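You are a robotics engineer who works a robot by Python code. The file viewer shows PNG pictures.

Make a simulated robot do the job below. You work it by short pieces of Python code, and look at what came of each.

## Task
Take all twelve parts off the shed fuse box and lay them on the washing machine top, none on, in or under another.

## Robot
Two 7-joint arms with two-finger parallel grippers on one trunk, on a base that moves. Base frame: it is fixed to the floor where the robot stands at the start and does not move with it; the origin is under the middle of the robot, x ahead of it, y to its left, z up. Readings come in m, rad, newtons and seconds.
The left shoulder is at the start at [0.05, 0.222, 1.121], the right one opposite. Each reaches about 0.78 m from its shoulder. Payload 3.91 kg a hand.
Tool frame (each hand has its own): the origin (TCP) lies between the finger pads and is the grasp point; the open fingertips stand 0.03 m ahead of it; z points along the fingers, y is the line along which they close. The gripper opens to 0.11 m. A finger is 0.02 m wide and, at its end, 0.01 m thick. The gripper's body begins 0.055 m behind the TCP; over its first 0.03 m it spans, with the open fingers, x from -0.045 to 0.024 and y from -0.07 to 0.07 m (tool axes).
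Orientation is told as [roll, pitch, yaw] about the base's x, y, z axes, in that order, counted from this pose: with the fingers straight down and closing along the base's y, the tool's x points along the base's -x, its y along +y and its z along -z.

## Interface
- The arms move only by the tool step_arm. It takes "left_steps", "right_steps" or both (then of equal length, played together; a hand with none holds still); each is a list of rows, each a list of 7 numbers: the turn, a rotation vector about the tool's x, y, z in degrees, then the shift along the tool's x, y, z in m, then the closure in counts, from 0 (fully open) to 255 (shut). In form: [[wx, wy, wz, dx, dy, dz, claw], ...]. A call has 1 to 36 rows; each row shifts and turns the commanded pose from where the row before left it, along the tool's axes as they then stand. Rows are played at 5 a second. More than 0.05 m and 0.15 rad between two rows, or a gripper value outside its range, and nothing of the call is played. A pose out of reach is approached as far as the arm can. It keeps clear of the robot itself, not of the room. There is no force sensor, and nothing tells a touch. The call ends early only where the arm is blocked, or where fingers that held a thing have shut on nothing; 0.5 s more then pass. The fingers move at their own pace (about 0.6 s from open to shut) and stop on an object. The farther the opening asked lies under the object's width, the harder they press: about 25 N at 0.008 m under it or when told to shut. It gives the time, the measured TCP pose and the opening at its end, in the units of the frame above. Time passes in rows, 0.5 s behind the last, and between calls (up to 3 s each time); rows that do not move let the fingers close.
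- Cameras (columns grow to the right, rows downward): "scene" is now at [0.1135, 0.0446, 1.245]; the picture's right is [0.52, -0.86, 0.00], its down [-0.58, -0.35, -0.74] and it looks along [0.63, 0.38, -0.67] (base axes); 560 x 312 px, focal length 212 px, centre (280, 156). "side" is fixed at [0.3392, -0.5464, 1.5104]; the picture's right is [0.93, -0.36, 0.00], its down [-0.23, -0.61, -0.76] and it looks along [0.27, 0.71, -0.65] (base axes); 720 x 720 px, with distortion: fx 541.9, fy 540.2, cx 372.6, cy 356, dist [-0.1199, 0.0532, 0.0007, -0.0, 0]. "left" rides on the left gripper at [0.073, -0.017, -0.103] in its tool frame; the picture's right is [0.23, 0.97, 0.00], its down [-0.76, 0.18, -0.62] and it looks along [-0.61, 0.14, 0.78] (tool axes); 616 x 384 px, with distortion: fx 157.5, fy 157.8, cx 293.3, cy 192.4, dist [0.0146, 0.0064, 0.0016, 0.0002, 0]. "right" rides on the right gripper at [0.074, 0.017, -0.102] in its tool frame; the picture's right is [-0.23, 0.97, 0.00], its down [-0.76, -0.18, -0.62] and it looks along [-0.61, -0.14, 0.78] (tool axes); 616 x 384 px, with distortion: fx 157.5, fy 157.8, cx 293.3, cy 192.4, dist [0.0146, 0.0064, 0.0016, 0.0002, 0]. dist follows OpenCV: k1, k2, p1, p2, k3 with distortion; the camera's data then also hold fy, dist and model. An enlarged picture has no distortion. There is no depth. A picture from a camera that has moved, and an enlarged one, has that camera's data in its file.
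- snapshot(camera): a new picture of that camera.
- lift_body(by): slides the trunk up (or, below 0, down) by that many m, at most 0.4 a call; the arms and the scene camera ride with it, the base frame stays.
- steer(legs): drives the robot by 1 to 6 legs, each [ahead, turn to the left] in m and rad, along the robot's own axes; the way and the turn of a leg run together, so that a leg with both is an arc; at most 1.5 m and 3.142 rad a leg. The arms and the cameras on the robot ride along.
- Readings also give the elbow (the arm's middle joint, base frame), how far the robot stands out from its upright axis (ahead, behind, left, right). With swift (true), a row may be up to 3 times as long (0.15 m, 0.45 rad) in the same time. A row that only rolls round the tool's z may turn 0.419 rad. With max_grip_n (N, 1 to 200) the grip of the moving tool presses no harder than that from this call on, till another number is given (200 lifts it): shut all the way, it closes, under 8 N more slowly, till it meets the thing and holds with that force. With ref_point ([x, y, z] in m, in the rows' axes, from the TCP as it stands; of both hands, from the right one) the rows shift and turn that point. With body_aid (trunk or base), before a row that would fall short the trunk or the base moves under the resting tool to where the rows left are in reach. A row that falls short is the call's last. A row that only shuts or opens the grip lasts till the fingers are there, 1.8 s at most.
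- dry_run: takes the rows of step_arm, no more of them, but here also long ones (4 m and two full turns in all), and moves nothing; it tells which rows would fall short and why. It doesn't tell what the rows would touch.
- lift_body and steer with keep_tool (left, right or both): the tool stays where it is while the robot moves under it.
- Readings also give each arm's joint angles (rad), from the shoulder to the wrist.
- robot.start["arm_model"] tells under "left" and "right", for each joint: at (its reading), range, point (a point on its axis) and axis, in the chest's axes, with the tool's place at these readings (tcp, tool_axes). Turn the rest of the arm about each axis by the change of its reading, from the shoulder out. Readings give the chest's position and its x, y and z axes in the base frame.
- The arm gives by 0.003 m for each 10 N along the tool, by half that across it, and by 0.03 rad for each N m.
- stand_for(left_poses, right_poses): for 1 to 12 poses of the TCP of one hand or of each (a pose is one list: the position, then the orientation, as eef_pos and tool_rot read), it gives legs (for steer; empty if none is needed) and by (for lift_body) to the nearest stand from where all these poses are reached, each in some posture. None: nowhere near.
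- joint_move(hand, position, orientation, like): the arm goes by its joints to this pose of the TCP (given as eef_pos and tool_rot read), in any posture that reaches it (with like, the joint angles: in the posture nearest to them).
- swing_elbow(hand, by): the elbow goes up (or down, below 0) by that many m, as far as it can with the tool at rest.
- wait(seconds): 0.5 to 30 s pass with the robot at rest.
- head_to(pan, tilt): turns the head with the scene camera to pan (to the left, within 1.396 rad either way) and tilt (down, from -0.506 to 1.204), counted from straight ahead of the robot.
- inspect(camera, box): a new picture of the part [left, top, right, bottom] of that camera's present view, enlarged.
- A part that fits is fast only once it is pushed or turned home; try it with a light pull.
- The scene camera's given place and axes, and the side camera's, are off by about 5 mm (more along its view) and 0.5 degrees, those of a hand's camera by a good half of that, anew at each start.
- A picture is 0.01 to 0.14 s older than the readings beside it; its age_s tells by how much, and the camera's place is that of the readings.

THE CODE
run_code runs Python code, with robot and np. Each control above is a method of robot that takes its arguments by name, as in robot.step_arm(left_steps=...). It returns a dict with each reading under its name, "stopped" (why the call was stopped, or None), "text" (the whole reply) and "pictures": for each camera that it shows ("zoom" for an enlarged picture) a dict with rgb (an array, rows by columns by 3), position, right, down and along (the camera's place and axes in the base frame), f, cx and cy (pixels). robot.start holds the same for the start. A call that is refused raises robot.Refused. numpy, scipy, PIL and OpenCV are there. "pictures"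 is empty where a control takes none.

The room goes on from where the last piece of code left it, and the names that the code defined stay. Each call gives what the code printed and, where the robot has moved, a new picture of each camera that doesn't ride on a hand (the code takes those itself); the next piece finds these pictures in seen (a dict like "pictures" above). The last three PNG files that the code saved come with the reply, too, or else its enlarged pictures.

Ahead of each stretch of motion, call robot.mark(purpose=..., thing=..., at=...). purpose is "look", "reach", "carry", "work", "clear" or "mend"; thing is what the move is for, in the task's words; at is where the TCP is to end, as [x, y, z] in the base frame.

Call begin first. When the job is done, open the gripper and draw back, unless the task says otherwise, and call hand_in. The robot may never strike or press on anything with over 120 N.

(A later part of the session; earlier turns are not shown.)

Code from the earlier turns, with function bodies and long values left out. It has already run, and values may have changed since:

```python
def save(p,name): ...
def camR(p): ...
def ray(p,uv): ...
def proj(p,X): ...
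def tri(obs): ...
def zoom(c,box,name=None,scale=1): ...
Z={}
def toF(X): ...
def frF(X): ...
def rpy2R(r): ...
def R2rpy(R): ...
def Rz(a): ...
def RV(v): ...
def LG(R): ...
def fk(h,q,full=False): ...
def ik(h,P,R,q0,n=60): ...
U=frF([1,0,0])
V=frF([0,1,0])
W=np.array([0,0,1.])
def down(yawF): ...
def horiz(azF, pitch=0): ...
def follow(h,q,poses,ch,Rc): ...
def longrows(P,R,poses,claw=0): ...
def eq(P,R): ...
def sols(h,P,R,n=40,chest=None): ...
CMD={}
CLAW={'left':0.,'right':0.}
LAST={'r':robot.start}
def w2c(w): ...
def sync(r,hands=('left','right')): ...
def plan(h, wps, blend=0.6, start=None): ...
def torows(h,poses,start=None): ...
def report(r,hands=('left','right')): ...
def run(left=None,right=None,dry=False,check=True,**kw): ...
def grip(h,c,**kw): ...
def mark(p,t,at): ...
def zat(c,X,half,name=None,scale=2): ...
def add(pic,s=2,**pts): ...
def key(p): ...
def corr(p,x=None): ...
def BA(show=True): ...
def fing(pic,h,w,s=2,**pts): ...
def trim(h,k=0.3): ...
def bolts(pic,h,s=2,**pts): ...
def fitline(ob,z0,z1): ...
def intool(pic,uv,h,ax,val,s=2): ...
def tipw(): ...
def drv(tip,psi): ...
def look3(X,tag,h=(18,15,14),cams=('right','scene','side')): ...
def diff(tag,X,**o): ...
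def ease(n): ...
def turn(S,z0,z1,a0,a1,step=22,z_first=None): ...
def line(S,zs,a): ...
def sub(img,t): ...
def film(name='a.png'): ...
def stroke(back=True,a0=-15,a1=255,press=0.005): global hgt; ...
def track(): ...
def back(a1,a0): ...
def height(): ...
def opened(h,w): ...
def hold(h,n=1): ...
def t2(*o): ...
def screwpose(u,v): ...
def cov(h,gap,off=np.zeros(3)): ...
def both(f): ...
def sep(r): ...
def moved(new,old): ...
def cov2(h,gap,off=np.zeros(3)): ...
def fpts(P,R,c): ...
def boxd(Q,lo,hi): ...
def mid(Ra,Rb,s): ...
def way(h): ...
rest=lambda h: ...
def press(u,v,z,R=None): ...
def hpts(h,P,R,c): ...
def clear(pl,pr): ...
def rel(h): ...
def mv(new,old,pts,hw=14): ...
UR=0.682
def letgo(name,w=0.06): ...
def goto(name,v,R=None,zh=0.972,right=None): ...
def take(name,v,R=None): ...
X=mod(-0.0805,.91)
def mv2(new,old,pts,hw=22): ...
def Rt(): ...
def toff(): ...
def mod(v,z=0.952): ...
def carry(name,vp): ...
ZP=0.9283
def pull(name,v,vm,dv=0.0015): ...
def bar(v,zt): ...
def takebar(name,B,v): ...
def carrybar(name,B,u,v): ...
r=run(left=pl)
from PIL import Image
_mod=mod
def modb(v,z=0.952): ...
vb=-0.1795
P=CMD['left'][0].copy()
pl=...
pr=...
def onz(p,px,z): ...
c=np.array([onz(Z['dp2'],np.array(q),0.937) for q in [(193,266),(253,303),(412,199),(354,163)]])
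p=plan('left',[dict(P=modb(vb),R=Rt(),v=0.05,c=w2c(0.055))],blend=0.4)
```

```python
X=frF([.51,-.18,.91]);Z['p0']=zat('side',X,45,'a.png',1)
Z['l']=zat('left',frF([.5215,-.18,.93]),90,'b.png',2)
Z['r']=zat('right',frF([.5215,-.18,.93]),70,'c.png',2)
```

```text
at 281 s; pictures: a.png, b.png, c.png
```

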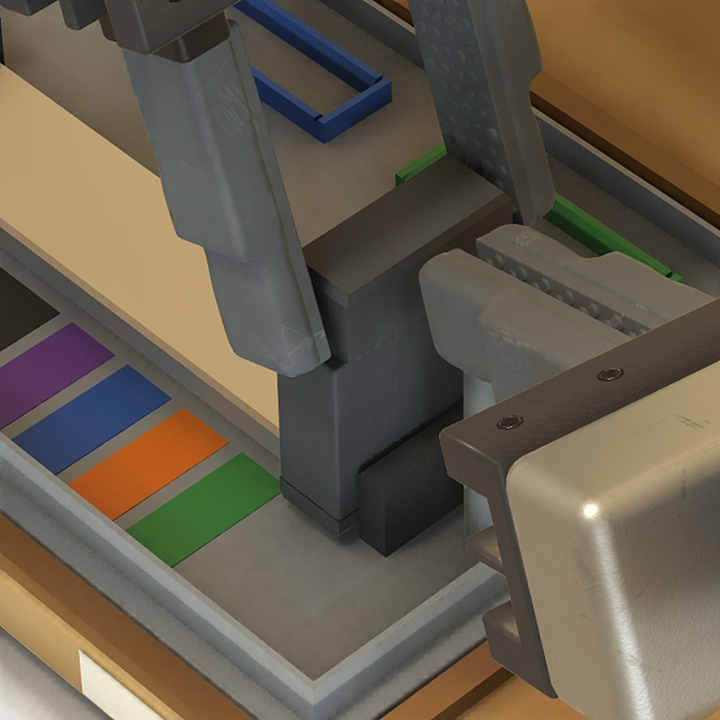

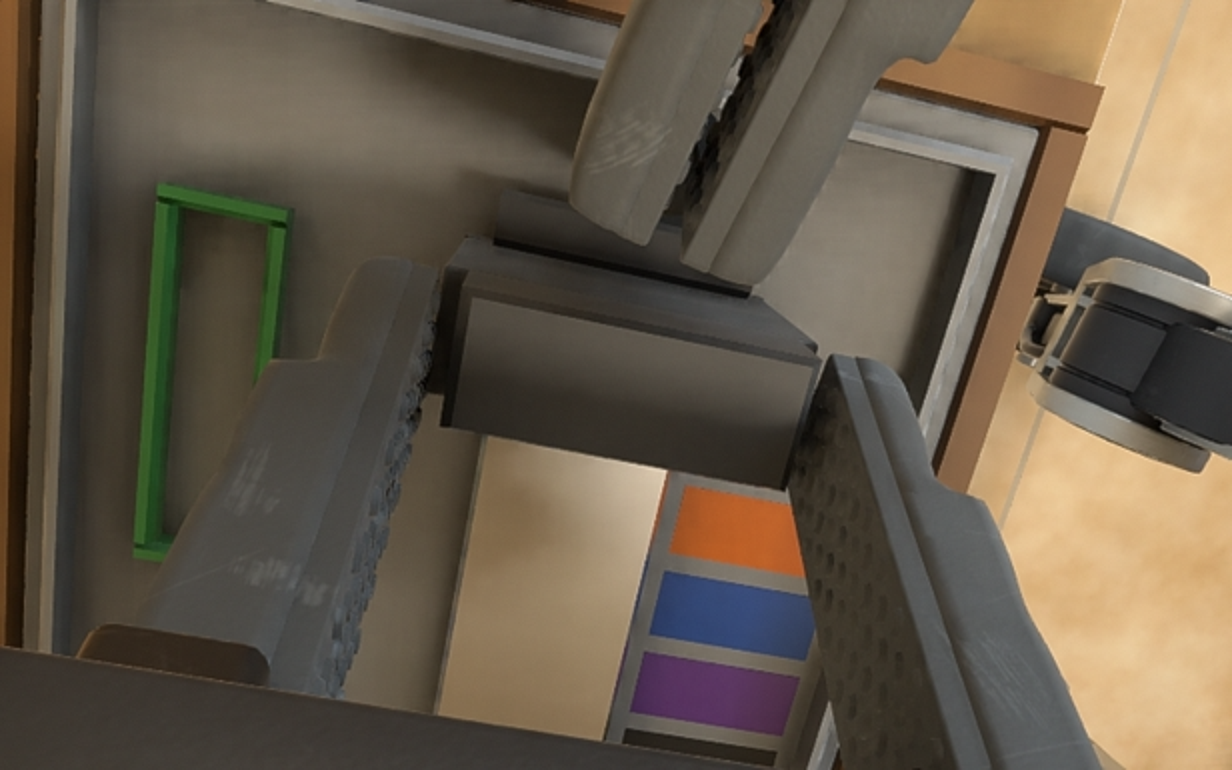

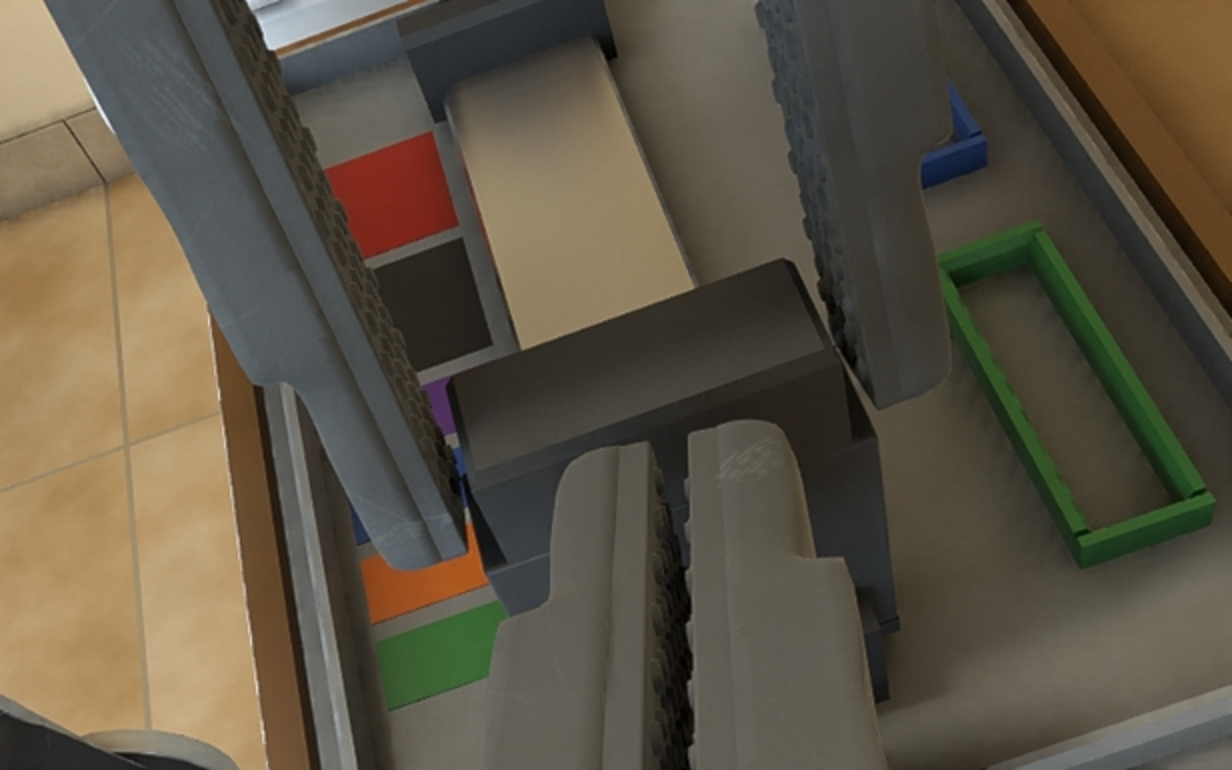

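```python
G=modb(vb-0.001,0.938);mark('mend','blank module',G)
c0=w2c(0.06);CLAW['left']=c0
p=plan('left',[dict(P=G,R=Rt(),v=0.04)],blend=0.25)
r=run(left=[(*CMD['left'],c0)]+p+[p[-1],(*p[-1][:2],255.)])
X=frF([.50,-.17,.9]);Z['p0']=zat('side',X,45,'a.png',1)
Z['r']=zat('right',frF([.5215,-.18,.92]),70,'c.png',2)
```

```text
t 283.3 stopped None chest [0.108, 0.0142, 1.2118]
left F [ 0.5209 -0.1702  0.9374] err mm [-0.5  1.   0.9] rot err [-0.005 -0.003 -0.003] w 0.0513 q [1.468, 0.168, -1.749, 1.504, -1.641, 1.052, -0.066] elb [0.48 0.17 1.18]
at 283 s; pictures: scene, side, a.png, c.png
```

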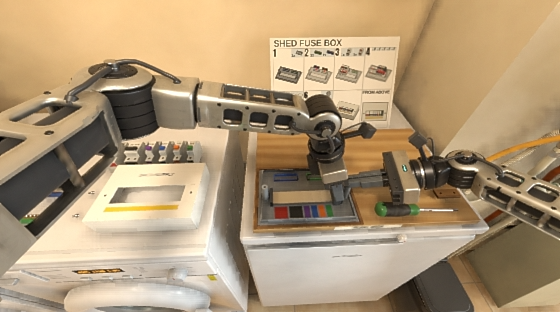

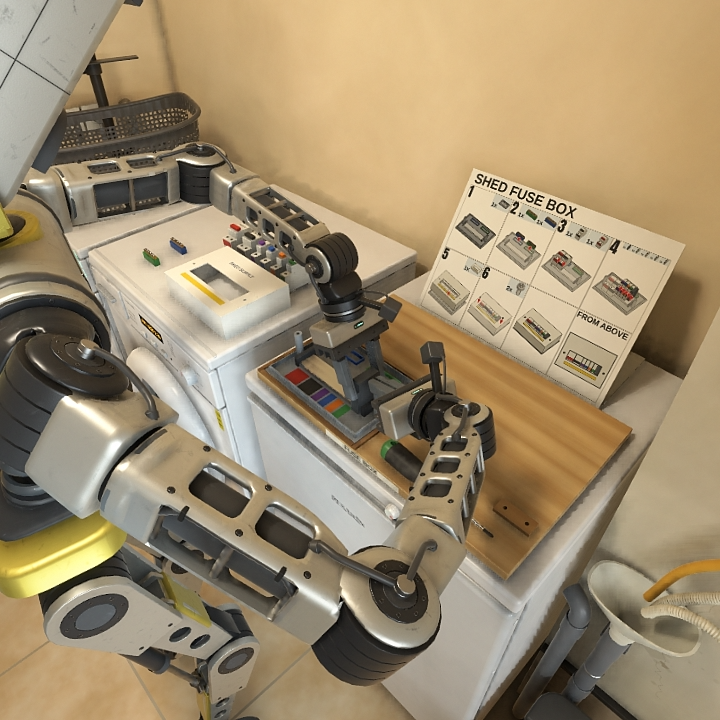

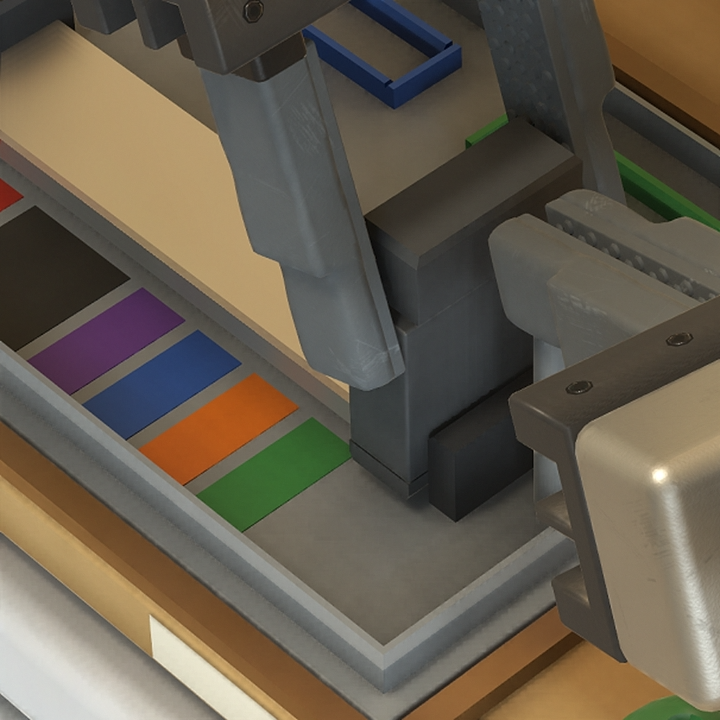

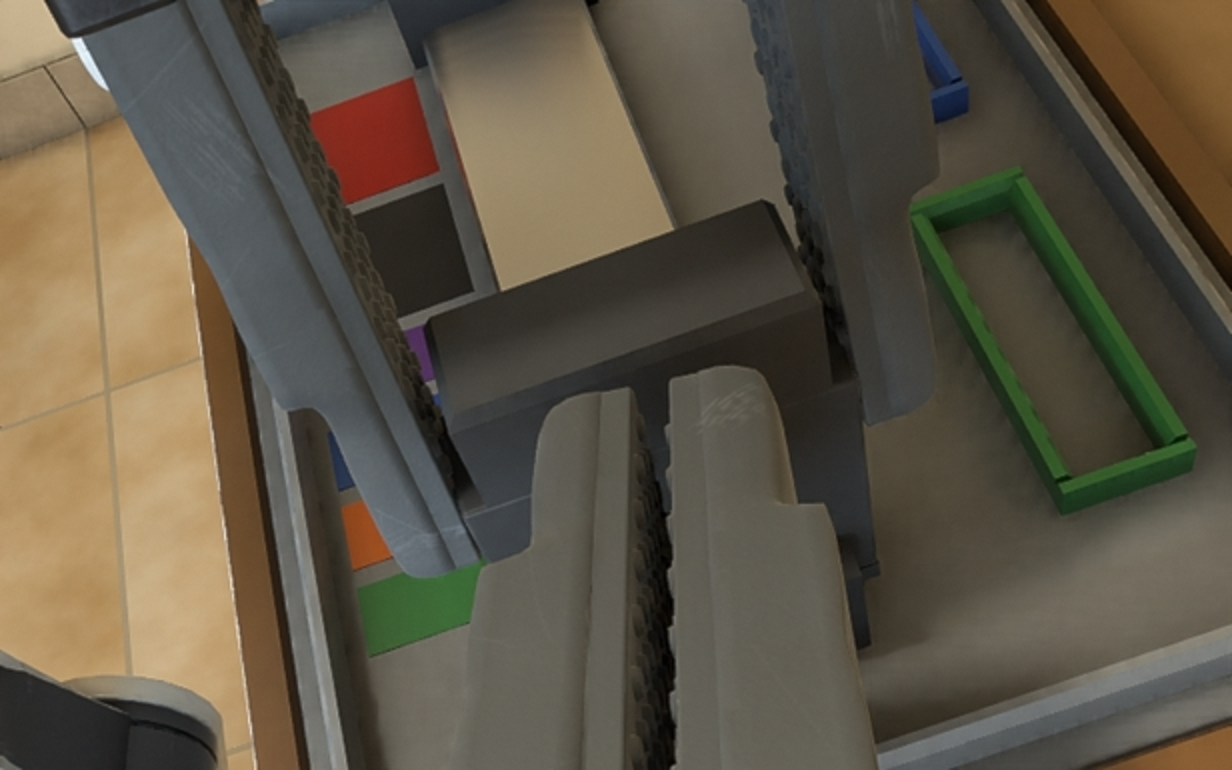

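```python
ZG=LAST['r']['left_eef_pos'][2];RG=rpy2R(LAST['r']['left_tool_rot'])
Z['l0']=zat('left',frF([.5215,-.18,.92]),90)
mark('work','blank module',G+W*0.008)
run(left=plan('left',[dict(P=CMD['left'][0]+W*0.008+V*0.002,v=0.02)],blend=0.2))
Z['p1']=zat('side',X,45,'b.png',1)
o=mv2('p1','p0',dict(mod=frF([.494,-.186,.872]),base=frF([.469,-.135,.8683])),hw=16)
report(LAST['r'],['right'])
z=zat('scene',frF([.5215,-.12,.9]),70,'c.png',2)
```

```text
t 284.4 stopped None chest [0.108, 0.0141, 1.2117]
left F [ 0.5216 -0.1697  0.9447] err mm [ 0.1 -0.5  0.2] rot err [-0.005  0.001 -0.003] w 0.0513 q [1.478, 0.176, -1.74, 1.515, -1.628, 1.063, -0.068] elb [0.49 0.17 1.18]
mod rose mm 1.6 0.98; base rose mm 0.0 1.0; 
t 284.4 stopped None chest [0.108, 0.0141, 1.2117]
right F [ 0.5173 -0.2281  0.9446] err mm [0.8 0.8 7.1] rot err [ 0.011 -0.008 -0.004] w 0.0025 q [0.815, 0.948, -1.175, 1.58, -0.717, 0.911, -1.587] elb [ 0.23 -0.5   1.09]
at 284 s; pictures: scene, side, b.png, c.png
```

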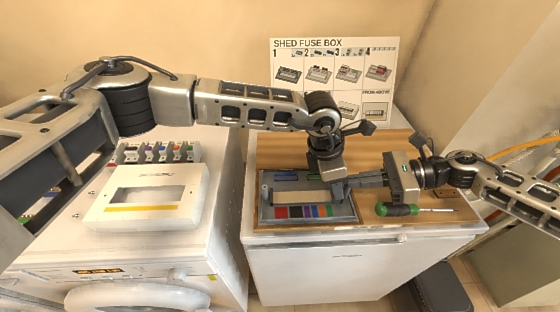

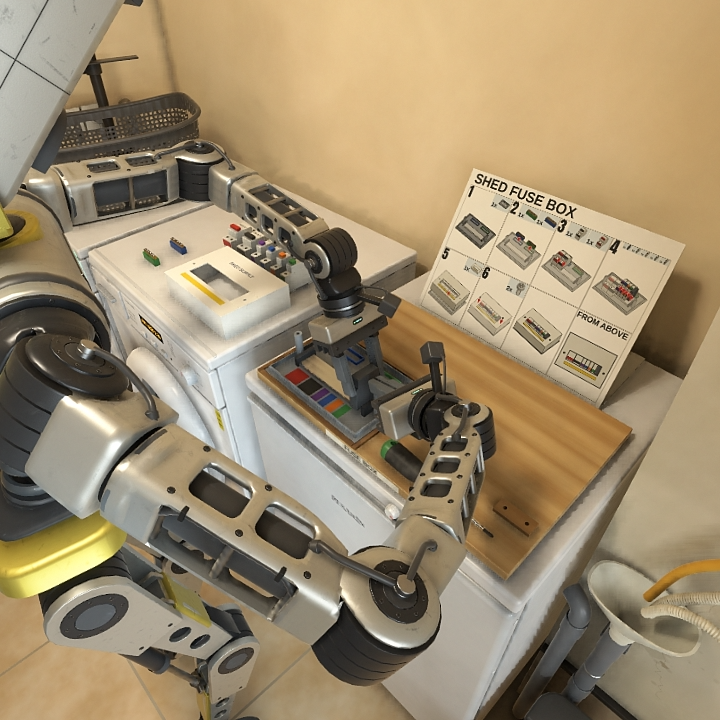

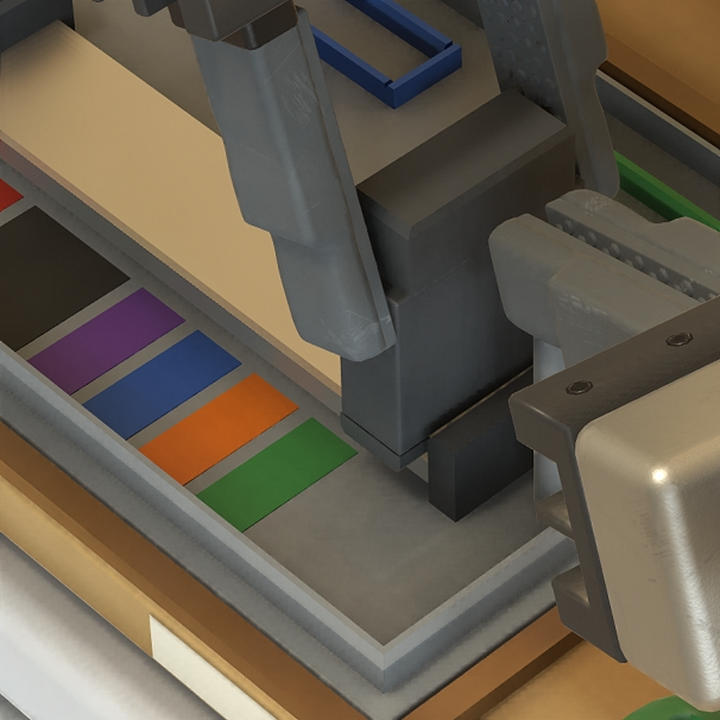

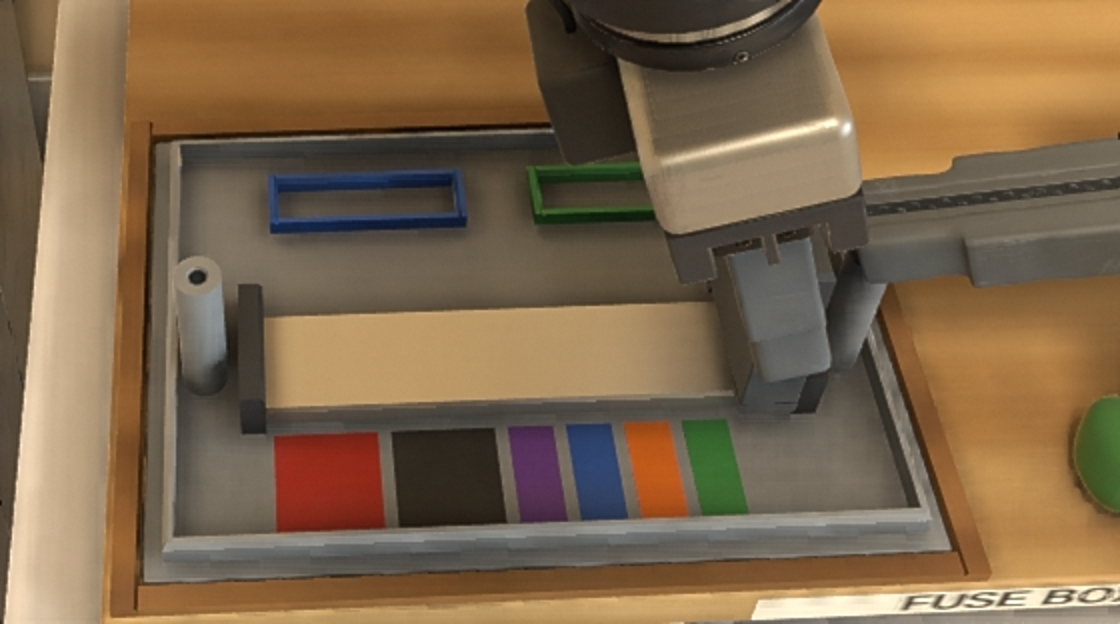

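```python
t2(('dp2',245,546,1),('sp',514,601,2))
t2(('dp2',246,376,1),('sp',567,453,2))
T=frF([UR,0.487,0.938-0.0237])+toff()
P=CMD['left'][0].copy();up=lambda z,d:P+W*z+V*d
pl=plan('left',[dict(P=up(0.006,0.005),v=0.04),dict(P=up(0.07,0.03),v=0.14),dict(P=T+W*0.105-V*0.035,R=Rt(),v=0.235),dict(P=T+W*0.07-V*0.003,v=0.2),dict(P=T+W*0.008,v=0.12),dict(P=T,v=0.025)],blend=0.5)
Q=CMD['right'][0].copy()
pr=plan('right',[dict(T=1.0),dict(P=Q+W*0.02,v=0.04),dict(P=Q+W*0.11-V*0.07-U*0.05,v=0.12,c=0)],blend=0.5)
run(left=pl,right=pr,dry=True)
print(np.array([toF(p[0]) for p in pl]).round(3))
```

```text
[ 0.4959 -0.1892  0.8725] [0. 0.]
[ 0.497  -0.1889  0.9183] [0.9 0.9]
25 rows: left hand would fall short: row 19, 20, 21, 24 (row 19: the arm is stretched; short by 0.031 m and 0.0 rad; no clear posture reaches the last pose from here; it does with the base 0.2 m ahead and 0.0 to the left; it does with the tool turned by [0.471, -0.175, 0.122] rad about the base axes; with body_aid the robot looks for a place from which the rows are in reach)
[[ 0.521 -0.168  0.946]
 [ 0.521 -0.164  0.953]
 [ 0.521 -0.157  0.971]
 [ 0.522 -0.145  0.993]
 [ 0.527 -0.121  1.009]
 [ 0.536 -0.084  1.015]
 [ 0.548 -0.04   1.015]
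 [ 0.56   0.005  1.015]
 [ 0.572  0.049  1.016]
 [ 0.584  0.094  1.016]
 [ 0.596  0.138  1.016]
 [ 0.608  0.183  1.016]
 [ 0.619  0.227  1.017]
 [ 0.631  0.272  1.017]
 [ 0.643  0.316  1.017]
 [ 0.655  0.361  1.017]
 [ 0.667  0.406  1.018]
 [ 0.676  0.446  1.011]
 [ 0.681  0.476  0.995]
 [ 0.682  0.491  0.971]
 [ 0.682  0.495  0.947]
 [ 0.682  0.496  0.928]
 [ 0.682  0.496  0.917]
 [ 0.682  0.496  0.914]
 [ 0.682  0.496  0.913]]
at 284 s; pictures: scene, side
```

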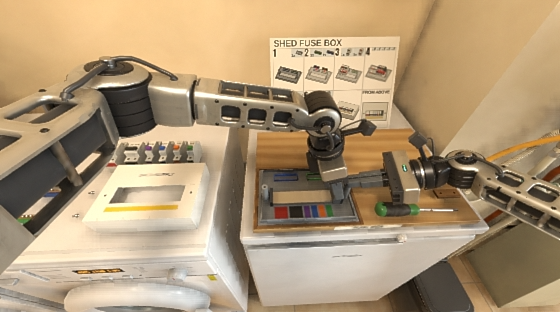

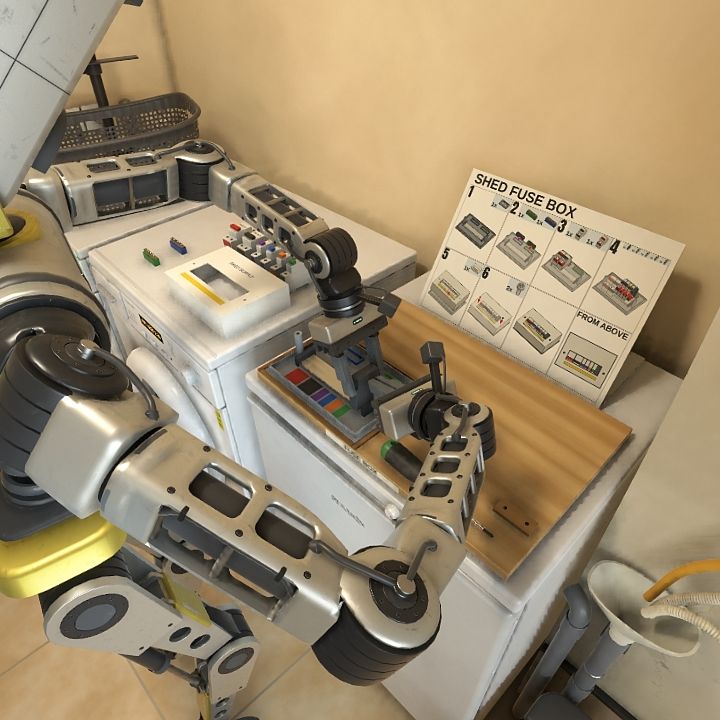

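```python
for uv in [(0.635,0.484),(0.625,0.484),(UR,0.170)]:
    T=frF([*uv,0.938-0.0243])+toff()
    pl=plan('left',[dict(P=up(0.006,0.005),v=0.04),dict(P=up(0.07,0.03),v=0.14),dict(P=T+W*0.105-V*0.035,R=Rt(),v=0.235),dict(P=T+W*0.07-V*0.003,v=0.2),dict(P=T+W*0.008,v=0.12),dict(P=T,v=0.025)],blend=0.5)
    run(left=pl,right=pr,dry=True)
```

```text
25 rows: left hand would fall short: row 22, 24 (row 22: the arm is stretched; short by 0.007 m and 0.0 rad; the last pose is in reach with the trunk moved by -0.05 m; with body_aid the robot looks for a place from which the rows are in reach)
25 rows: every row is in reach
19 rows: every row is in reach
at 284 s; pictures: scene, side
```

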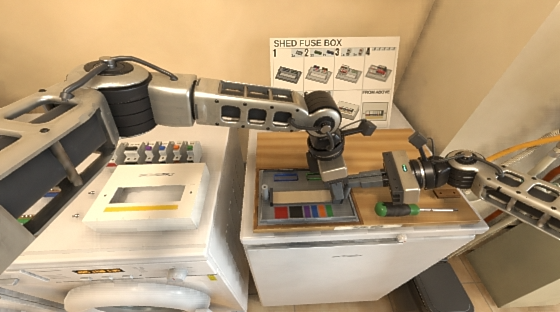

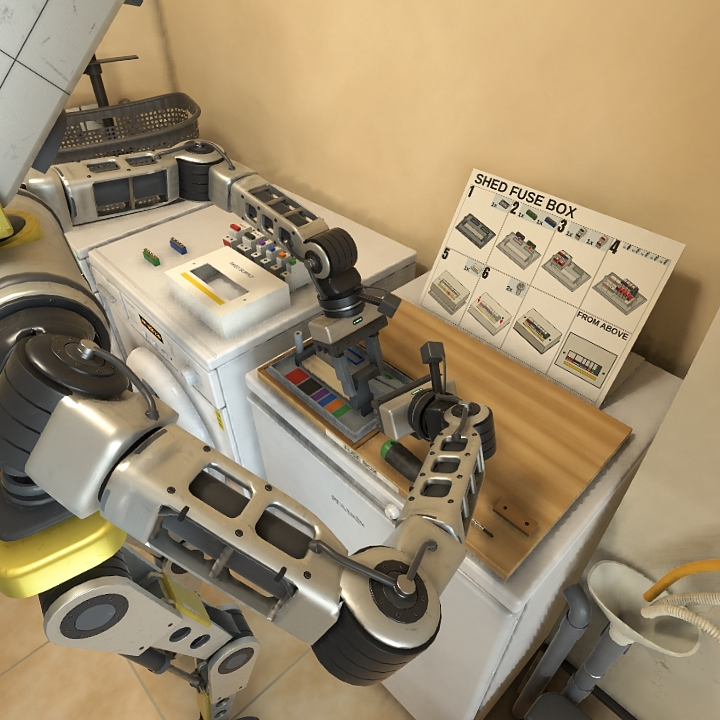

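```python
T=frF([UR,0.171,0.938-0.0243])+toff()
pl=plan('left',[dict(P=up(0.006,0.005),v=0.04),dict(P=up(0.07,0.03),v=0.14),dict(P=T+W*0.09-V*0.035,R=Rt(),v=0.235),dict(P=T+W*0.055-V*0.008,v=0.2),dict(P=T+W*0.008,v=0.12),dict(P=T,v=0.025)],blend=0.5)
mark('carry','blank module',T)
run(left=pl,right=pr)
print(ZG-LAST['r']['left_eef_pos'][2],LG(rpy2R(LAST['r']['left_tool_rot'])@RG.T))
Z['a']=zat('side',frF([UR,.171,.885]),40,'a.png',1)
Z['b']=zat('scene',frF([UR,.18,.885]),40,'b.png',2)
Z['c']=zat('left',frF([UR,.171,.87]),110,'c.png',2)
```

```text
t 288.2 stopped None chest [0.1075, 0.0132, 1.2106]
left F [0.6845 0.1805 0.9128] err mm [2.5 0.2 0.6] rot err [ 0.003 -0.002 -0.002] w 0.0513 q [1.368, 0.822, -1.637, 1.154, -1.316, 1.18, -1.166] elb [0.43 0.35 1.17]
right F [ 0.4671 -0.2985  1.0476] err mm [0.6 0.5 0.1] rot err [ 0.003 -0.003 -0.002] w 0.1099 q [0.873, 1.293, -1.056, 1.812, -0.585, 1.056, -1.491] elb [ 0.16 -0.55  1.15]
0.024600000000000066 [0.007  0.004  0.0007]
at 288 s; pictures: scene, side, a.png, b.png, c.png
```

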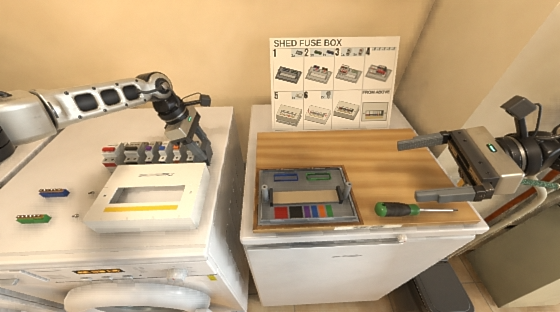

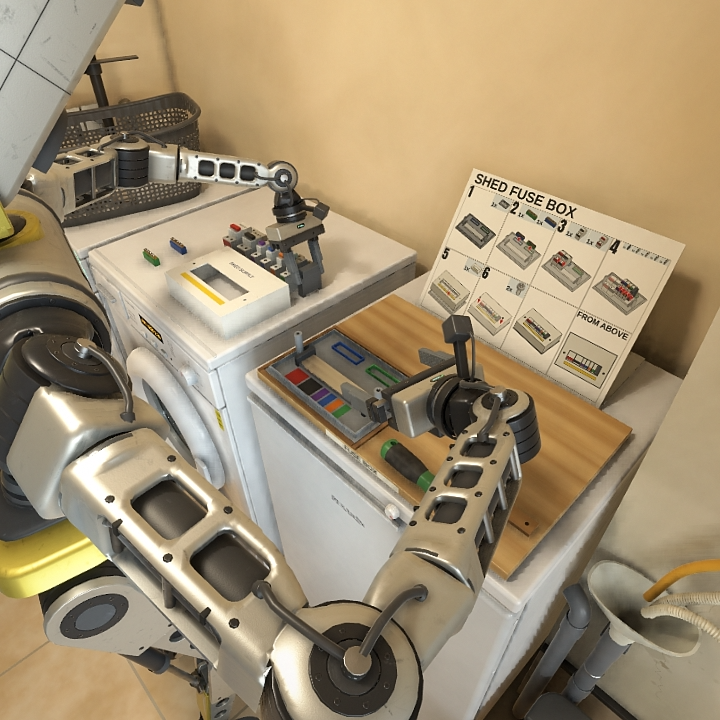

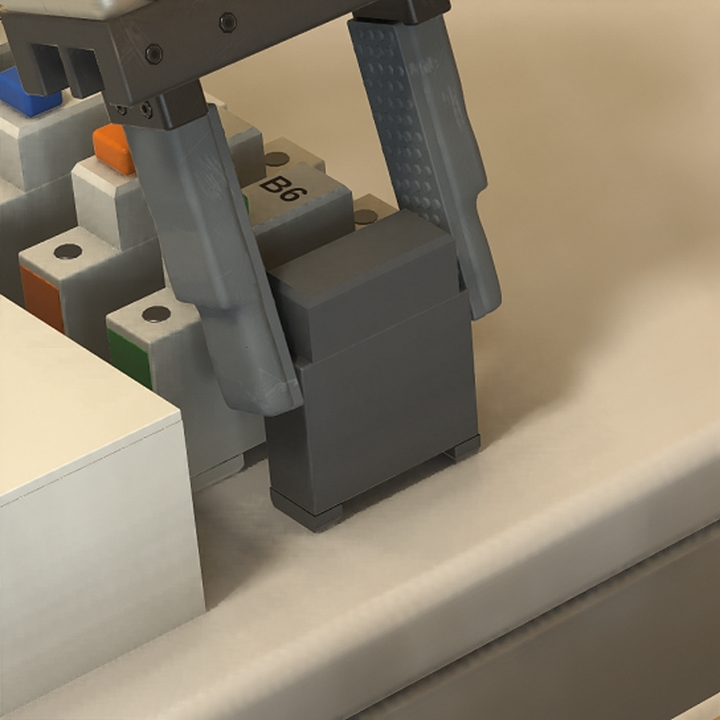

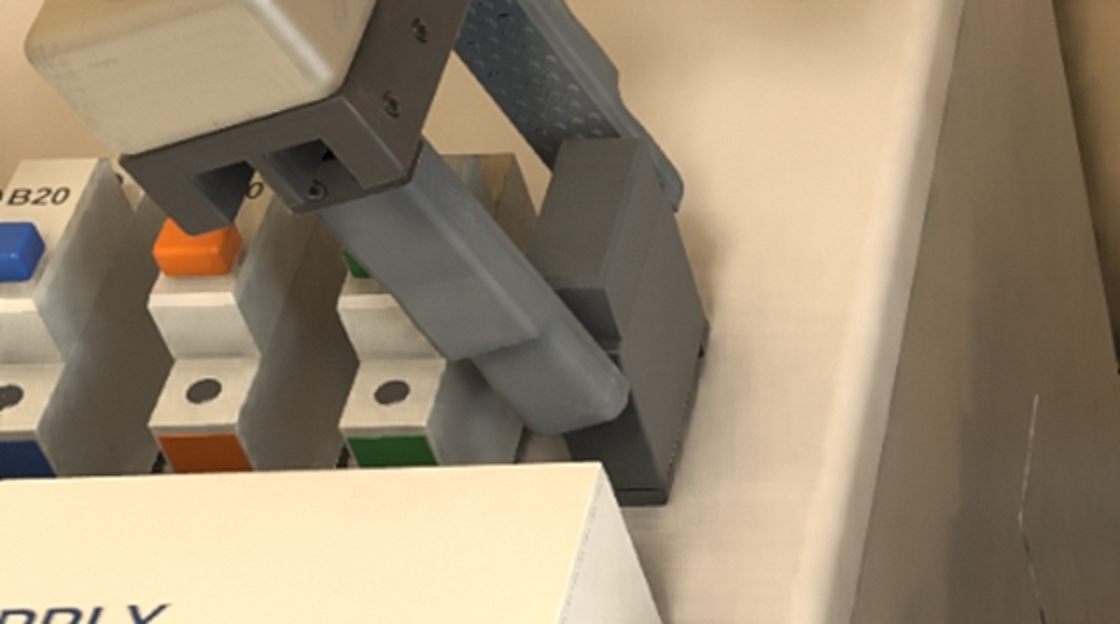

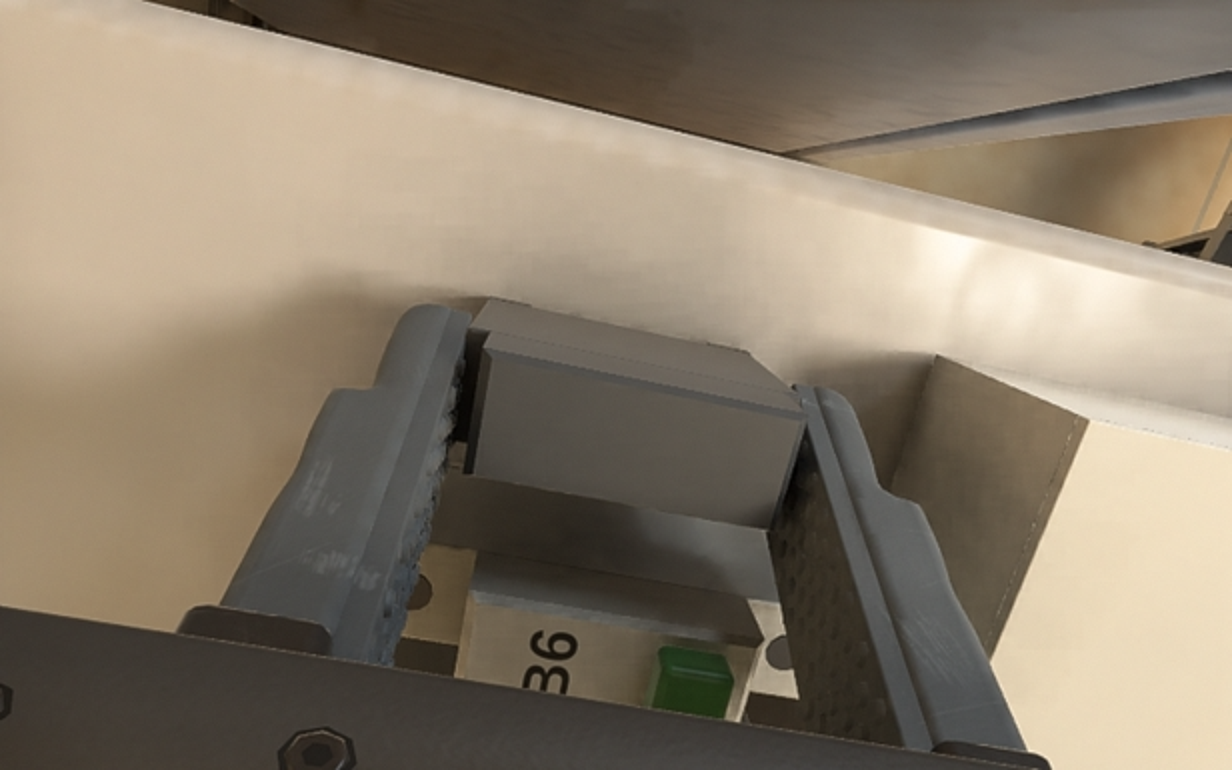

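```python
X=t2(('a',317,532,1),('b',666,503,2))
assert abs(X[2]-0.8485)<0.003
P=CMD['left'][0].copy();E=P+W*0.16-U*0.08
mark('clear','blank module',E)
grip('left',w2c(0.066))
Z['a2']=zat('side',frF([UR,.171,.885]),40,'a.png',1)
for (x,y) in [(312,510),(312,318),(465,440)]:
    q,mx=sub(Z['a2']['rgb'][y-40:y+40,x-40:x+40],np.ascontiguousarray(Z['a']['rgb'][y-16:y+16,x-16:x+16]));print((q-24).round(1),round(mx,2))
```

```text
[0.6604 0.164  0.8475] [0. 0.]
t 288.8 stopped None chest [0.1077, 0.0133, 1.2106]
left F [0.6849 0.1797 0.9121] err mm [ 2.9 -0.6 -0.1] rot err [ 0.003 -0.002 -0.002] w 0.0662 q [1.367, 0.822, -1.639, 1.154, -1.318, 1.178, -1.166] elb [0.43 0.35 1.17]
[-0.2  0.4] 0.89
[-1.2 -0. ] 0.97
[0. 0.] 0.98
at 289 s; pictures: scene, side, a.png
```

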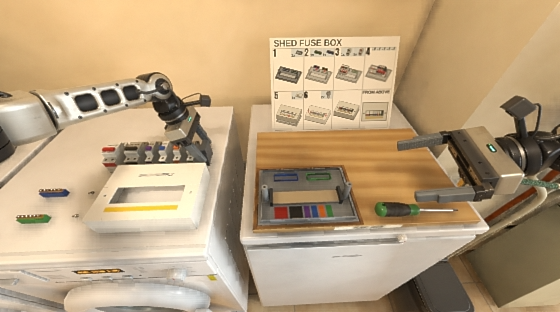

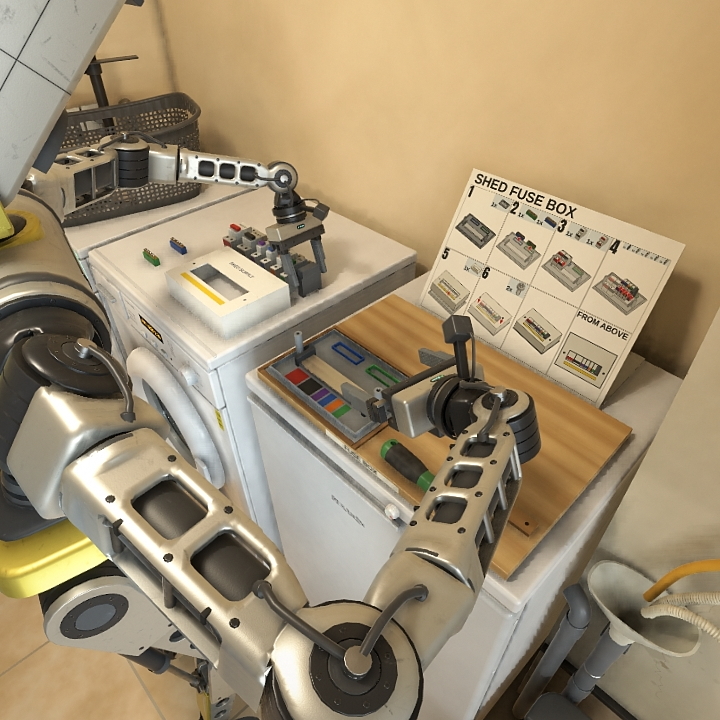

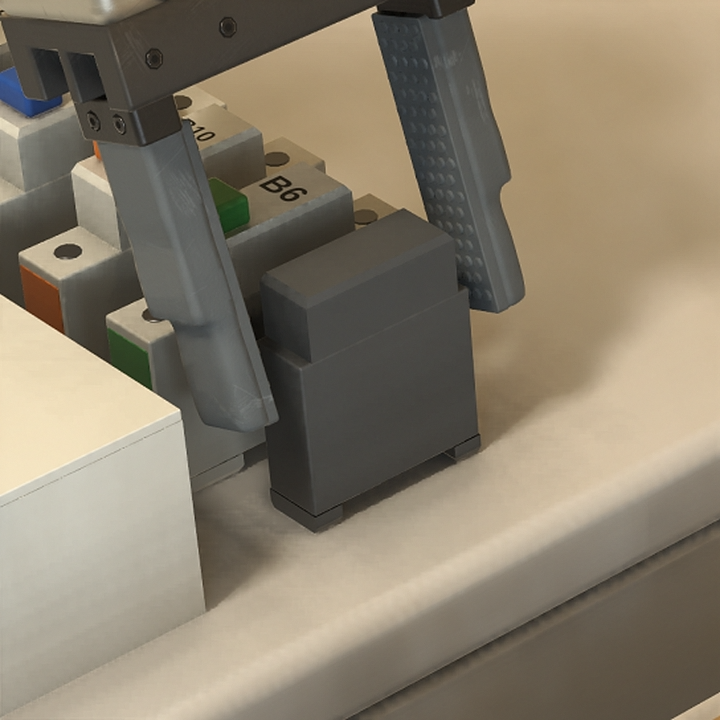

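```python
E=P+W*0.19-U*0.13
mark('clear','blank module',E)
run(left=plan('left',[dict(P=P+W*0.085,v=0.13),dict(P=P+W*0.125-U*0.03,v=0.18),dict(P=E,v=0.2,c=0)],blend=0.5))
z=zoom('side',[125,165,345,385],'a.png',2)
z=zoom('scene',[0,115,240,249],'b.png',2)
z=zoom('scene',[240,120,500,265],'c.png',2)
```

```text
t 291.4 stopped None chest [0.107, 0.0144, 1.2152]
left F [0.5516 0.18   1.1016] err mm [-0.3 -0.3 -0.6] rot err [-0.003 -0.002 -0.004] w 0.1096 q [1.702, 1.229, -1.501, 1.899, -1.258, 1.501, -0.726] elb [0.34 0.44 1.24]
at 291 s; pictures: scene, side, a.png, b.png, c.png
```

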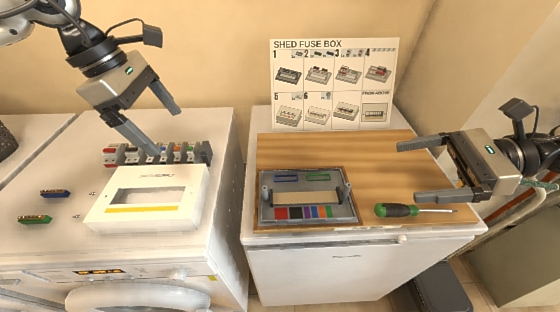

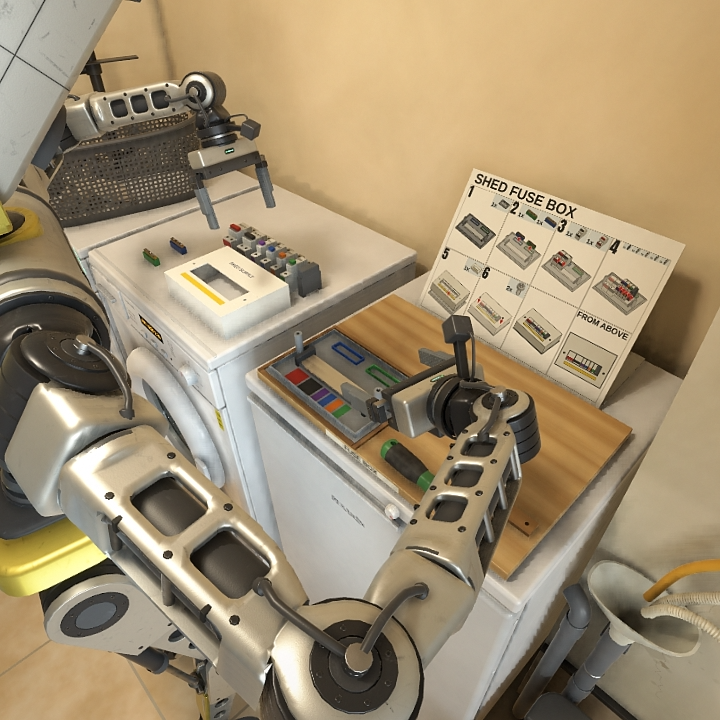

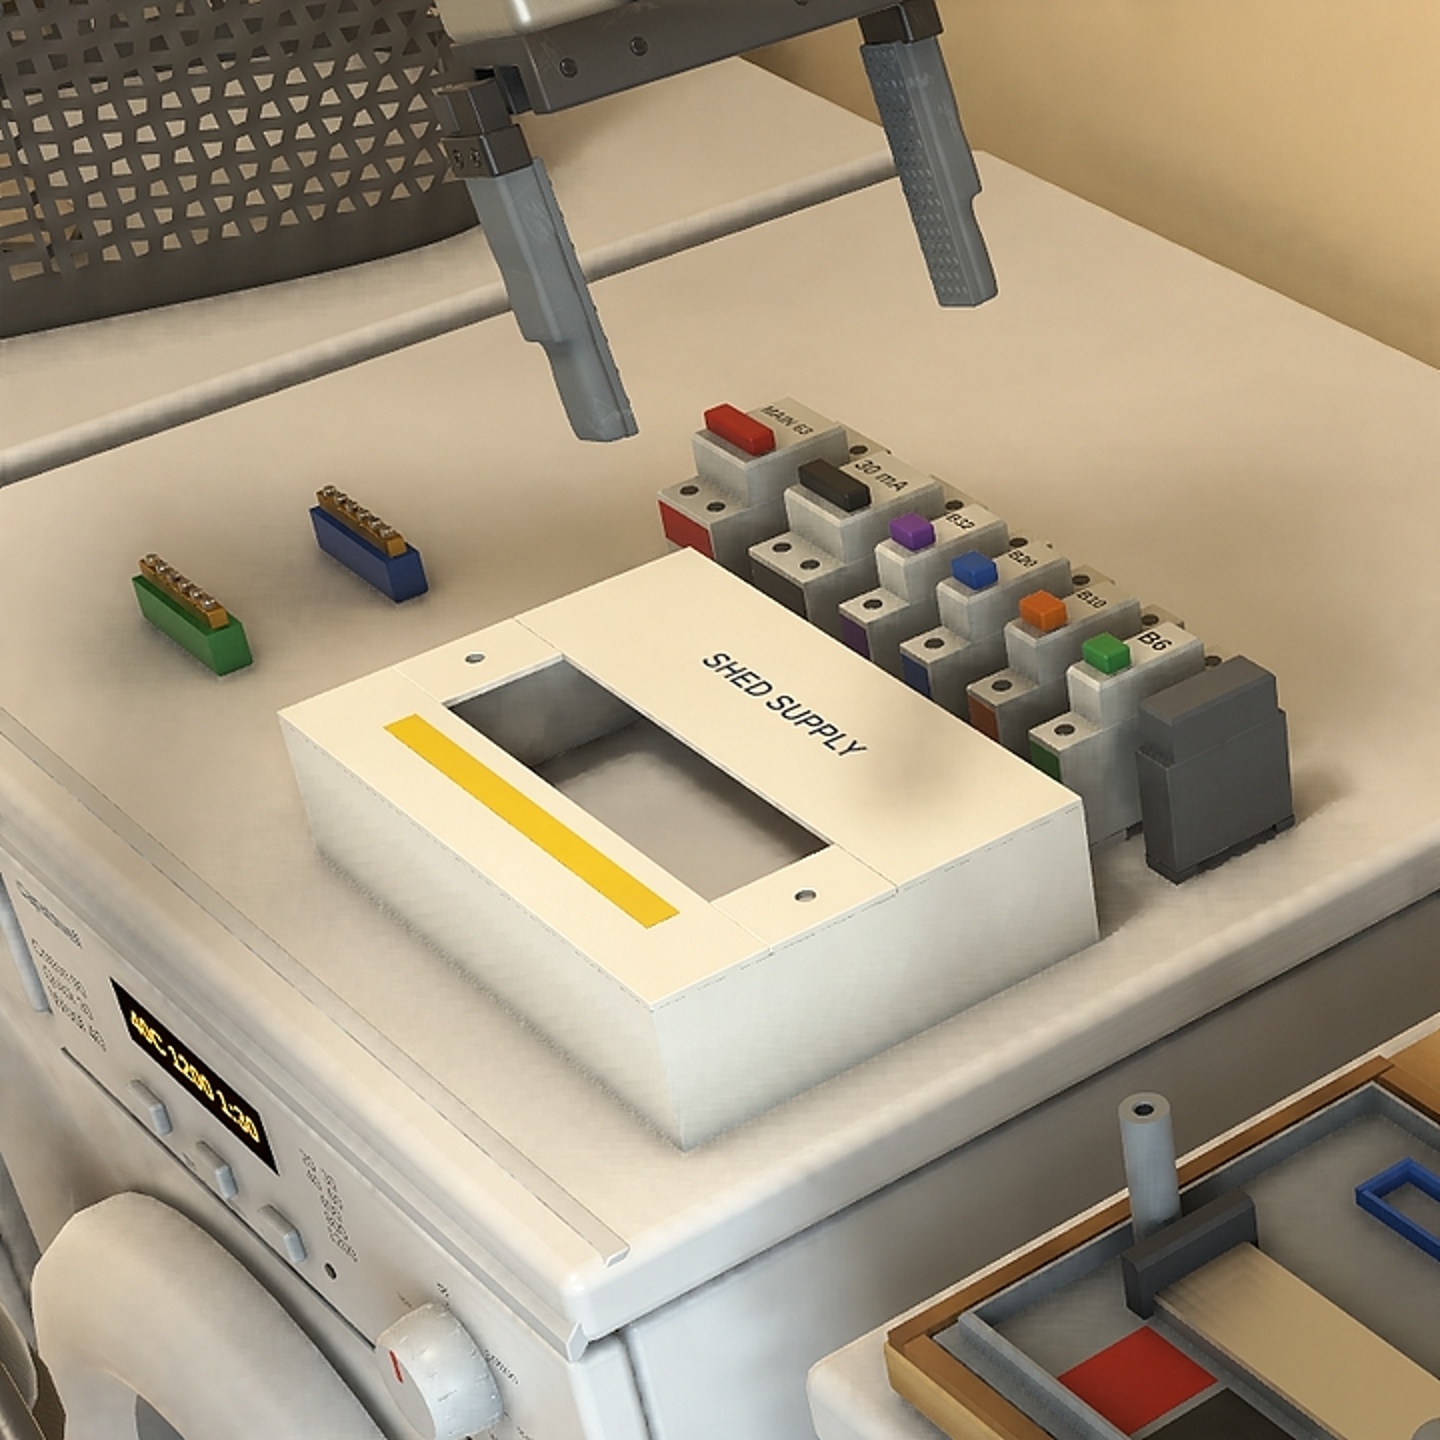

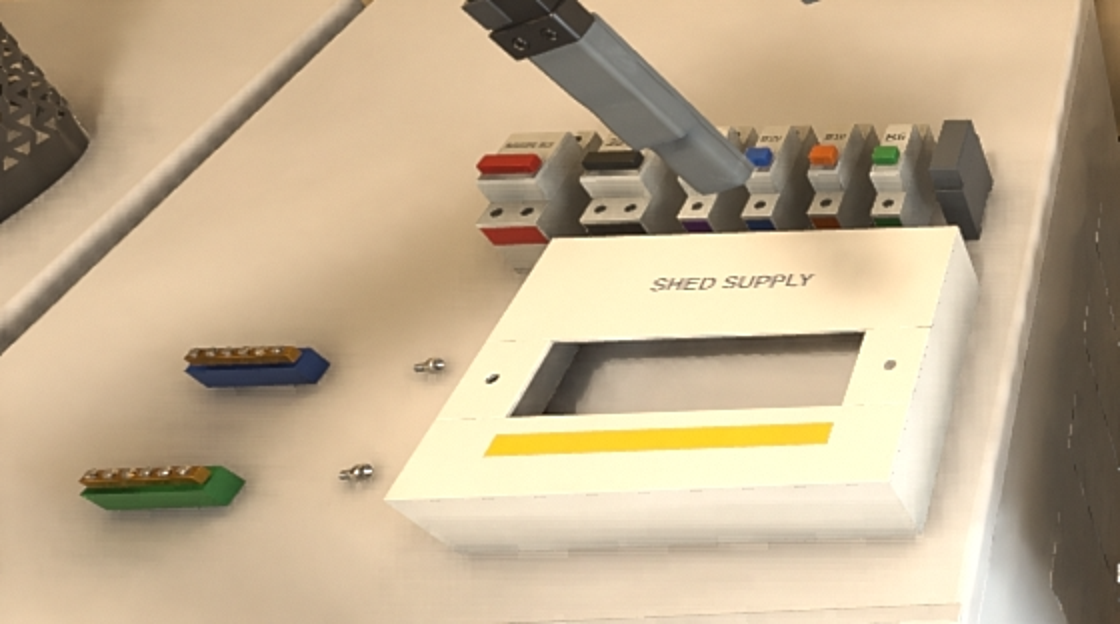

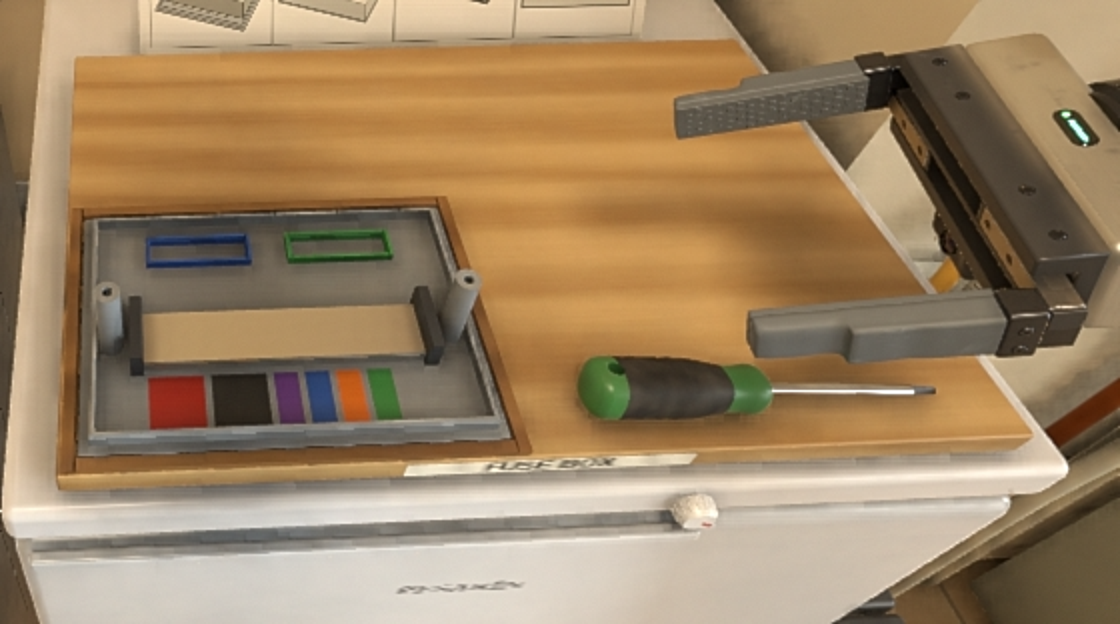

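```python
s0=robot.start['pictures']['side']['rgb'];s1=robot.snapshot(camera='side')['pictures']['side']['rgb']
Image.fromarray(np.hstack([s0,s1])).save('a.png')
Image.fromarray(robot.snapshot(camera='right')['pictures']['right']['rgb']).resize((1232,768)).save('b.png')
Image.fromarray(robot.snapshot(camera='left')['pictures']['left']['rgb']).resize((1232,768)).save('c.png')
```

```text
at 291 s; pictures: a.png, b.png, c.png
```

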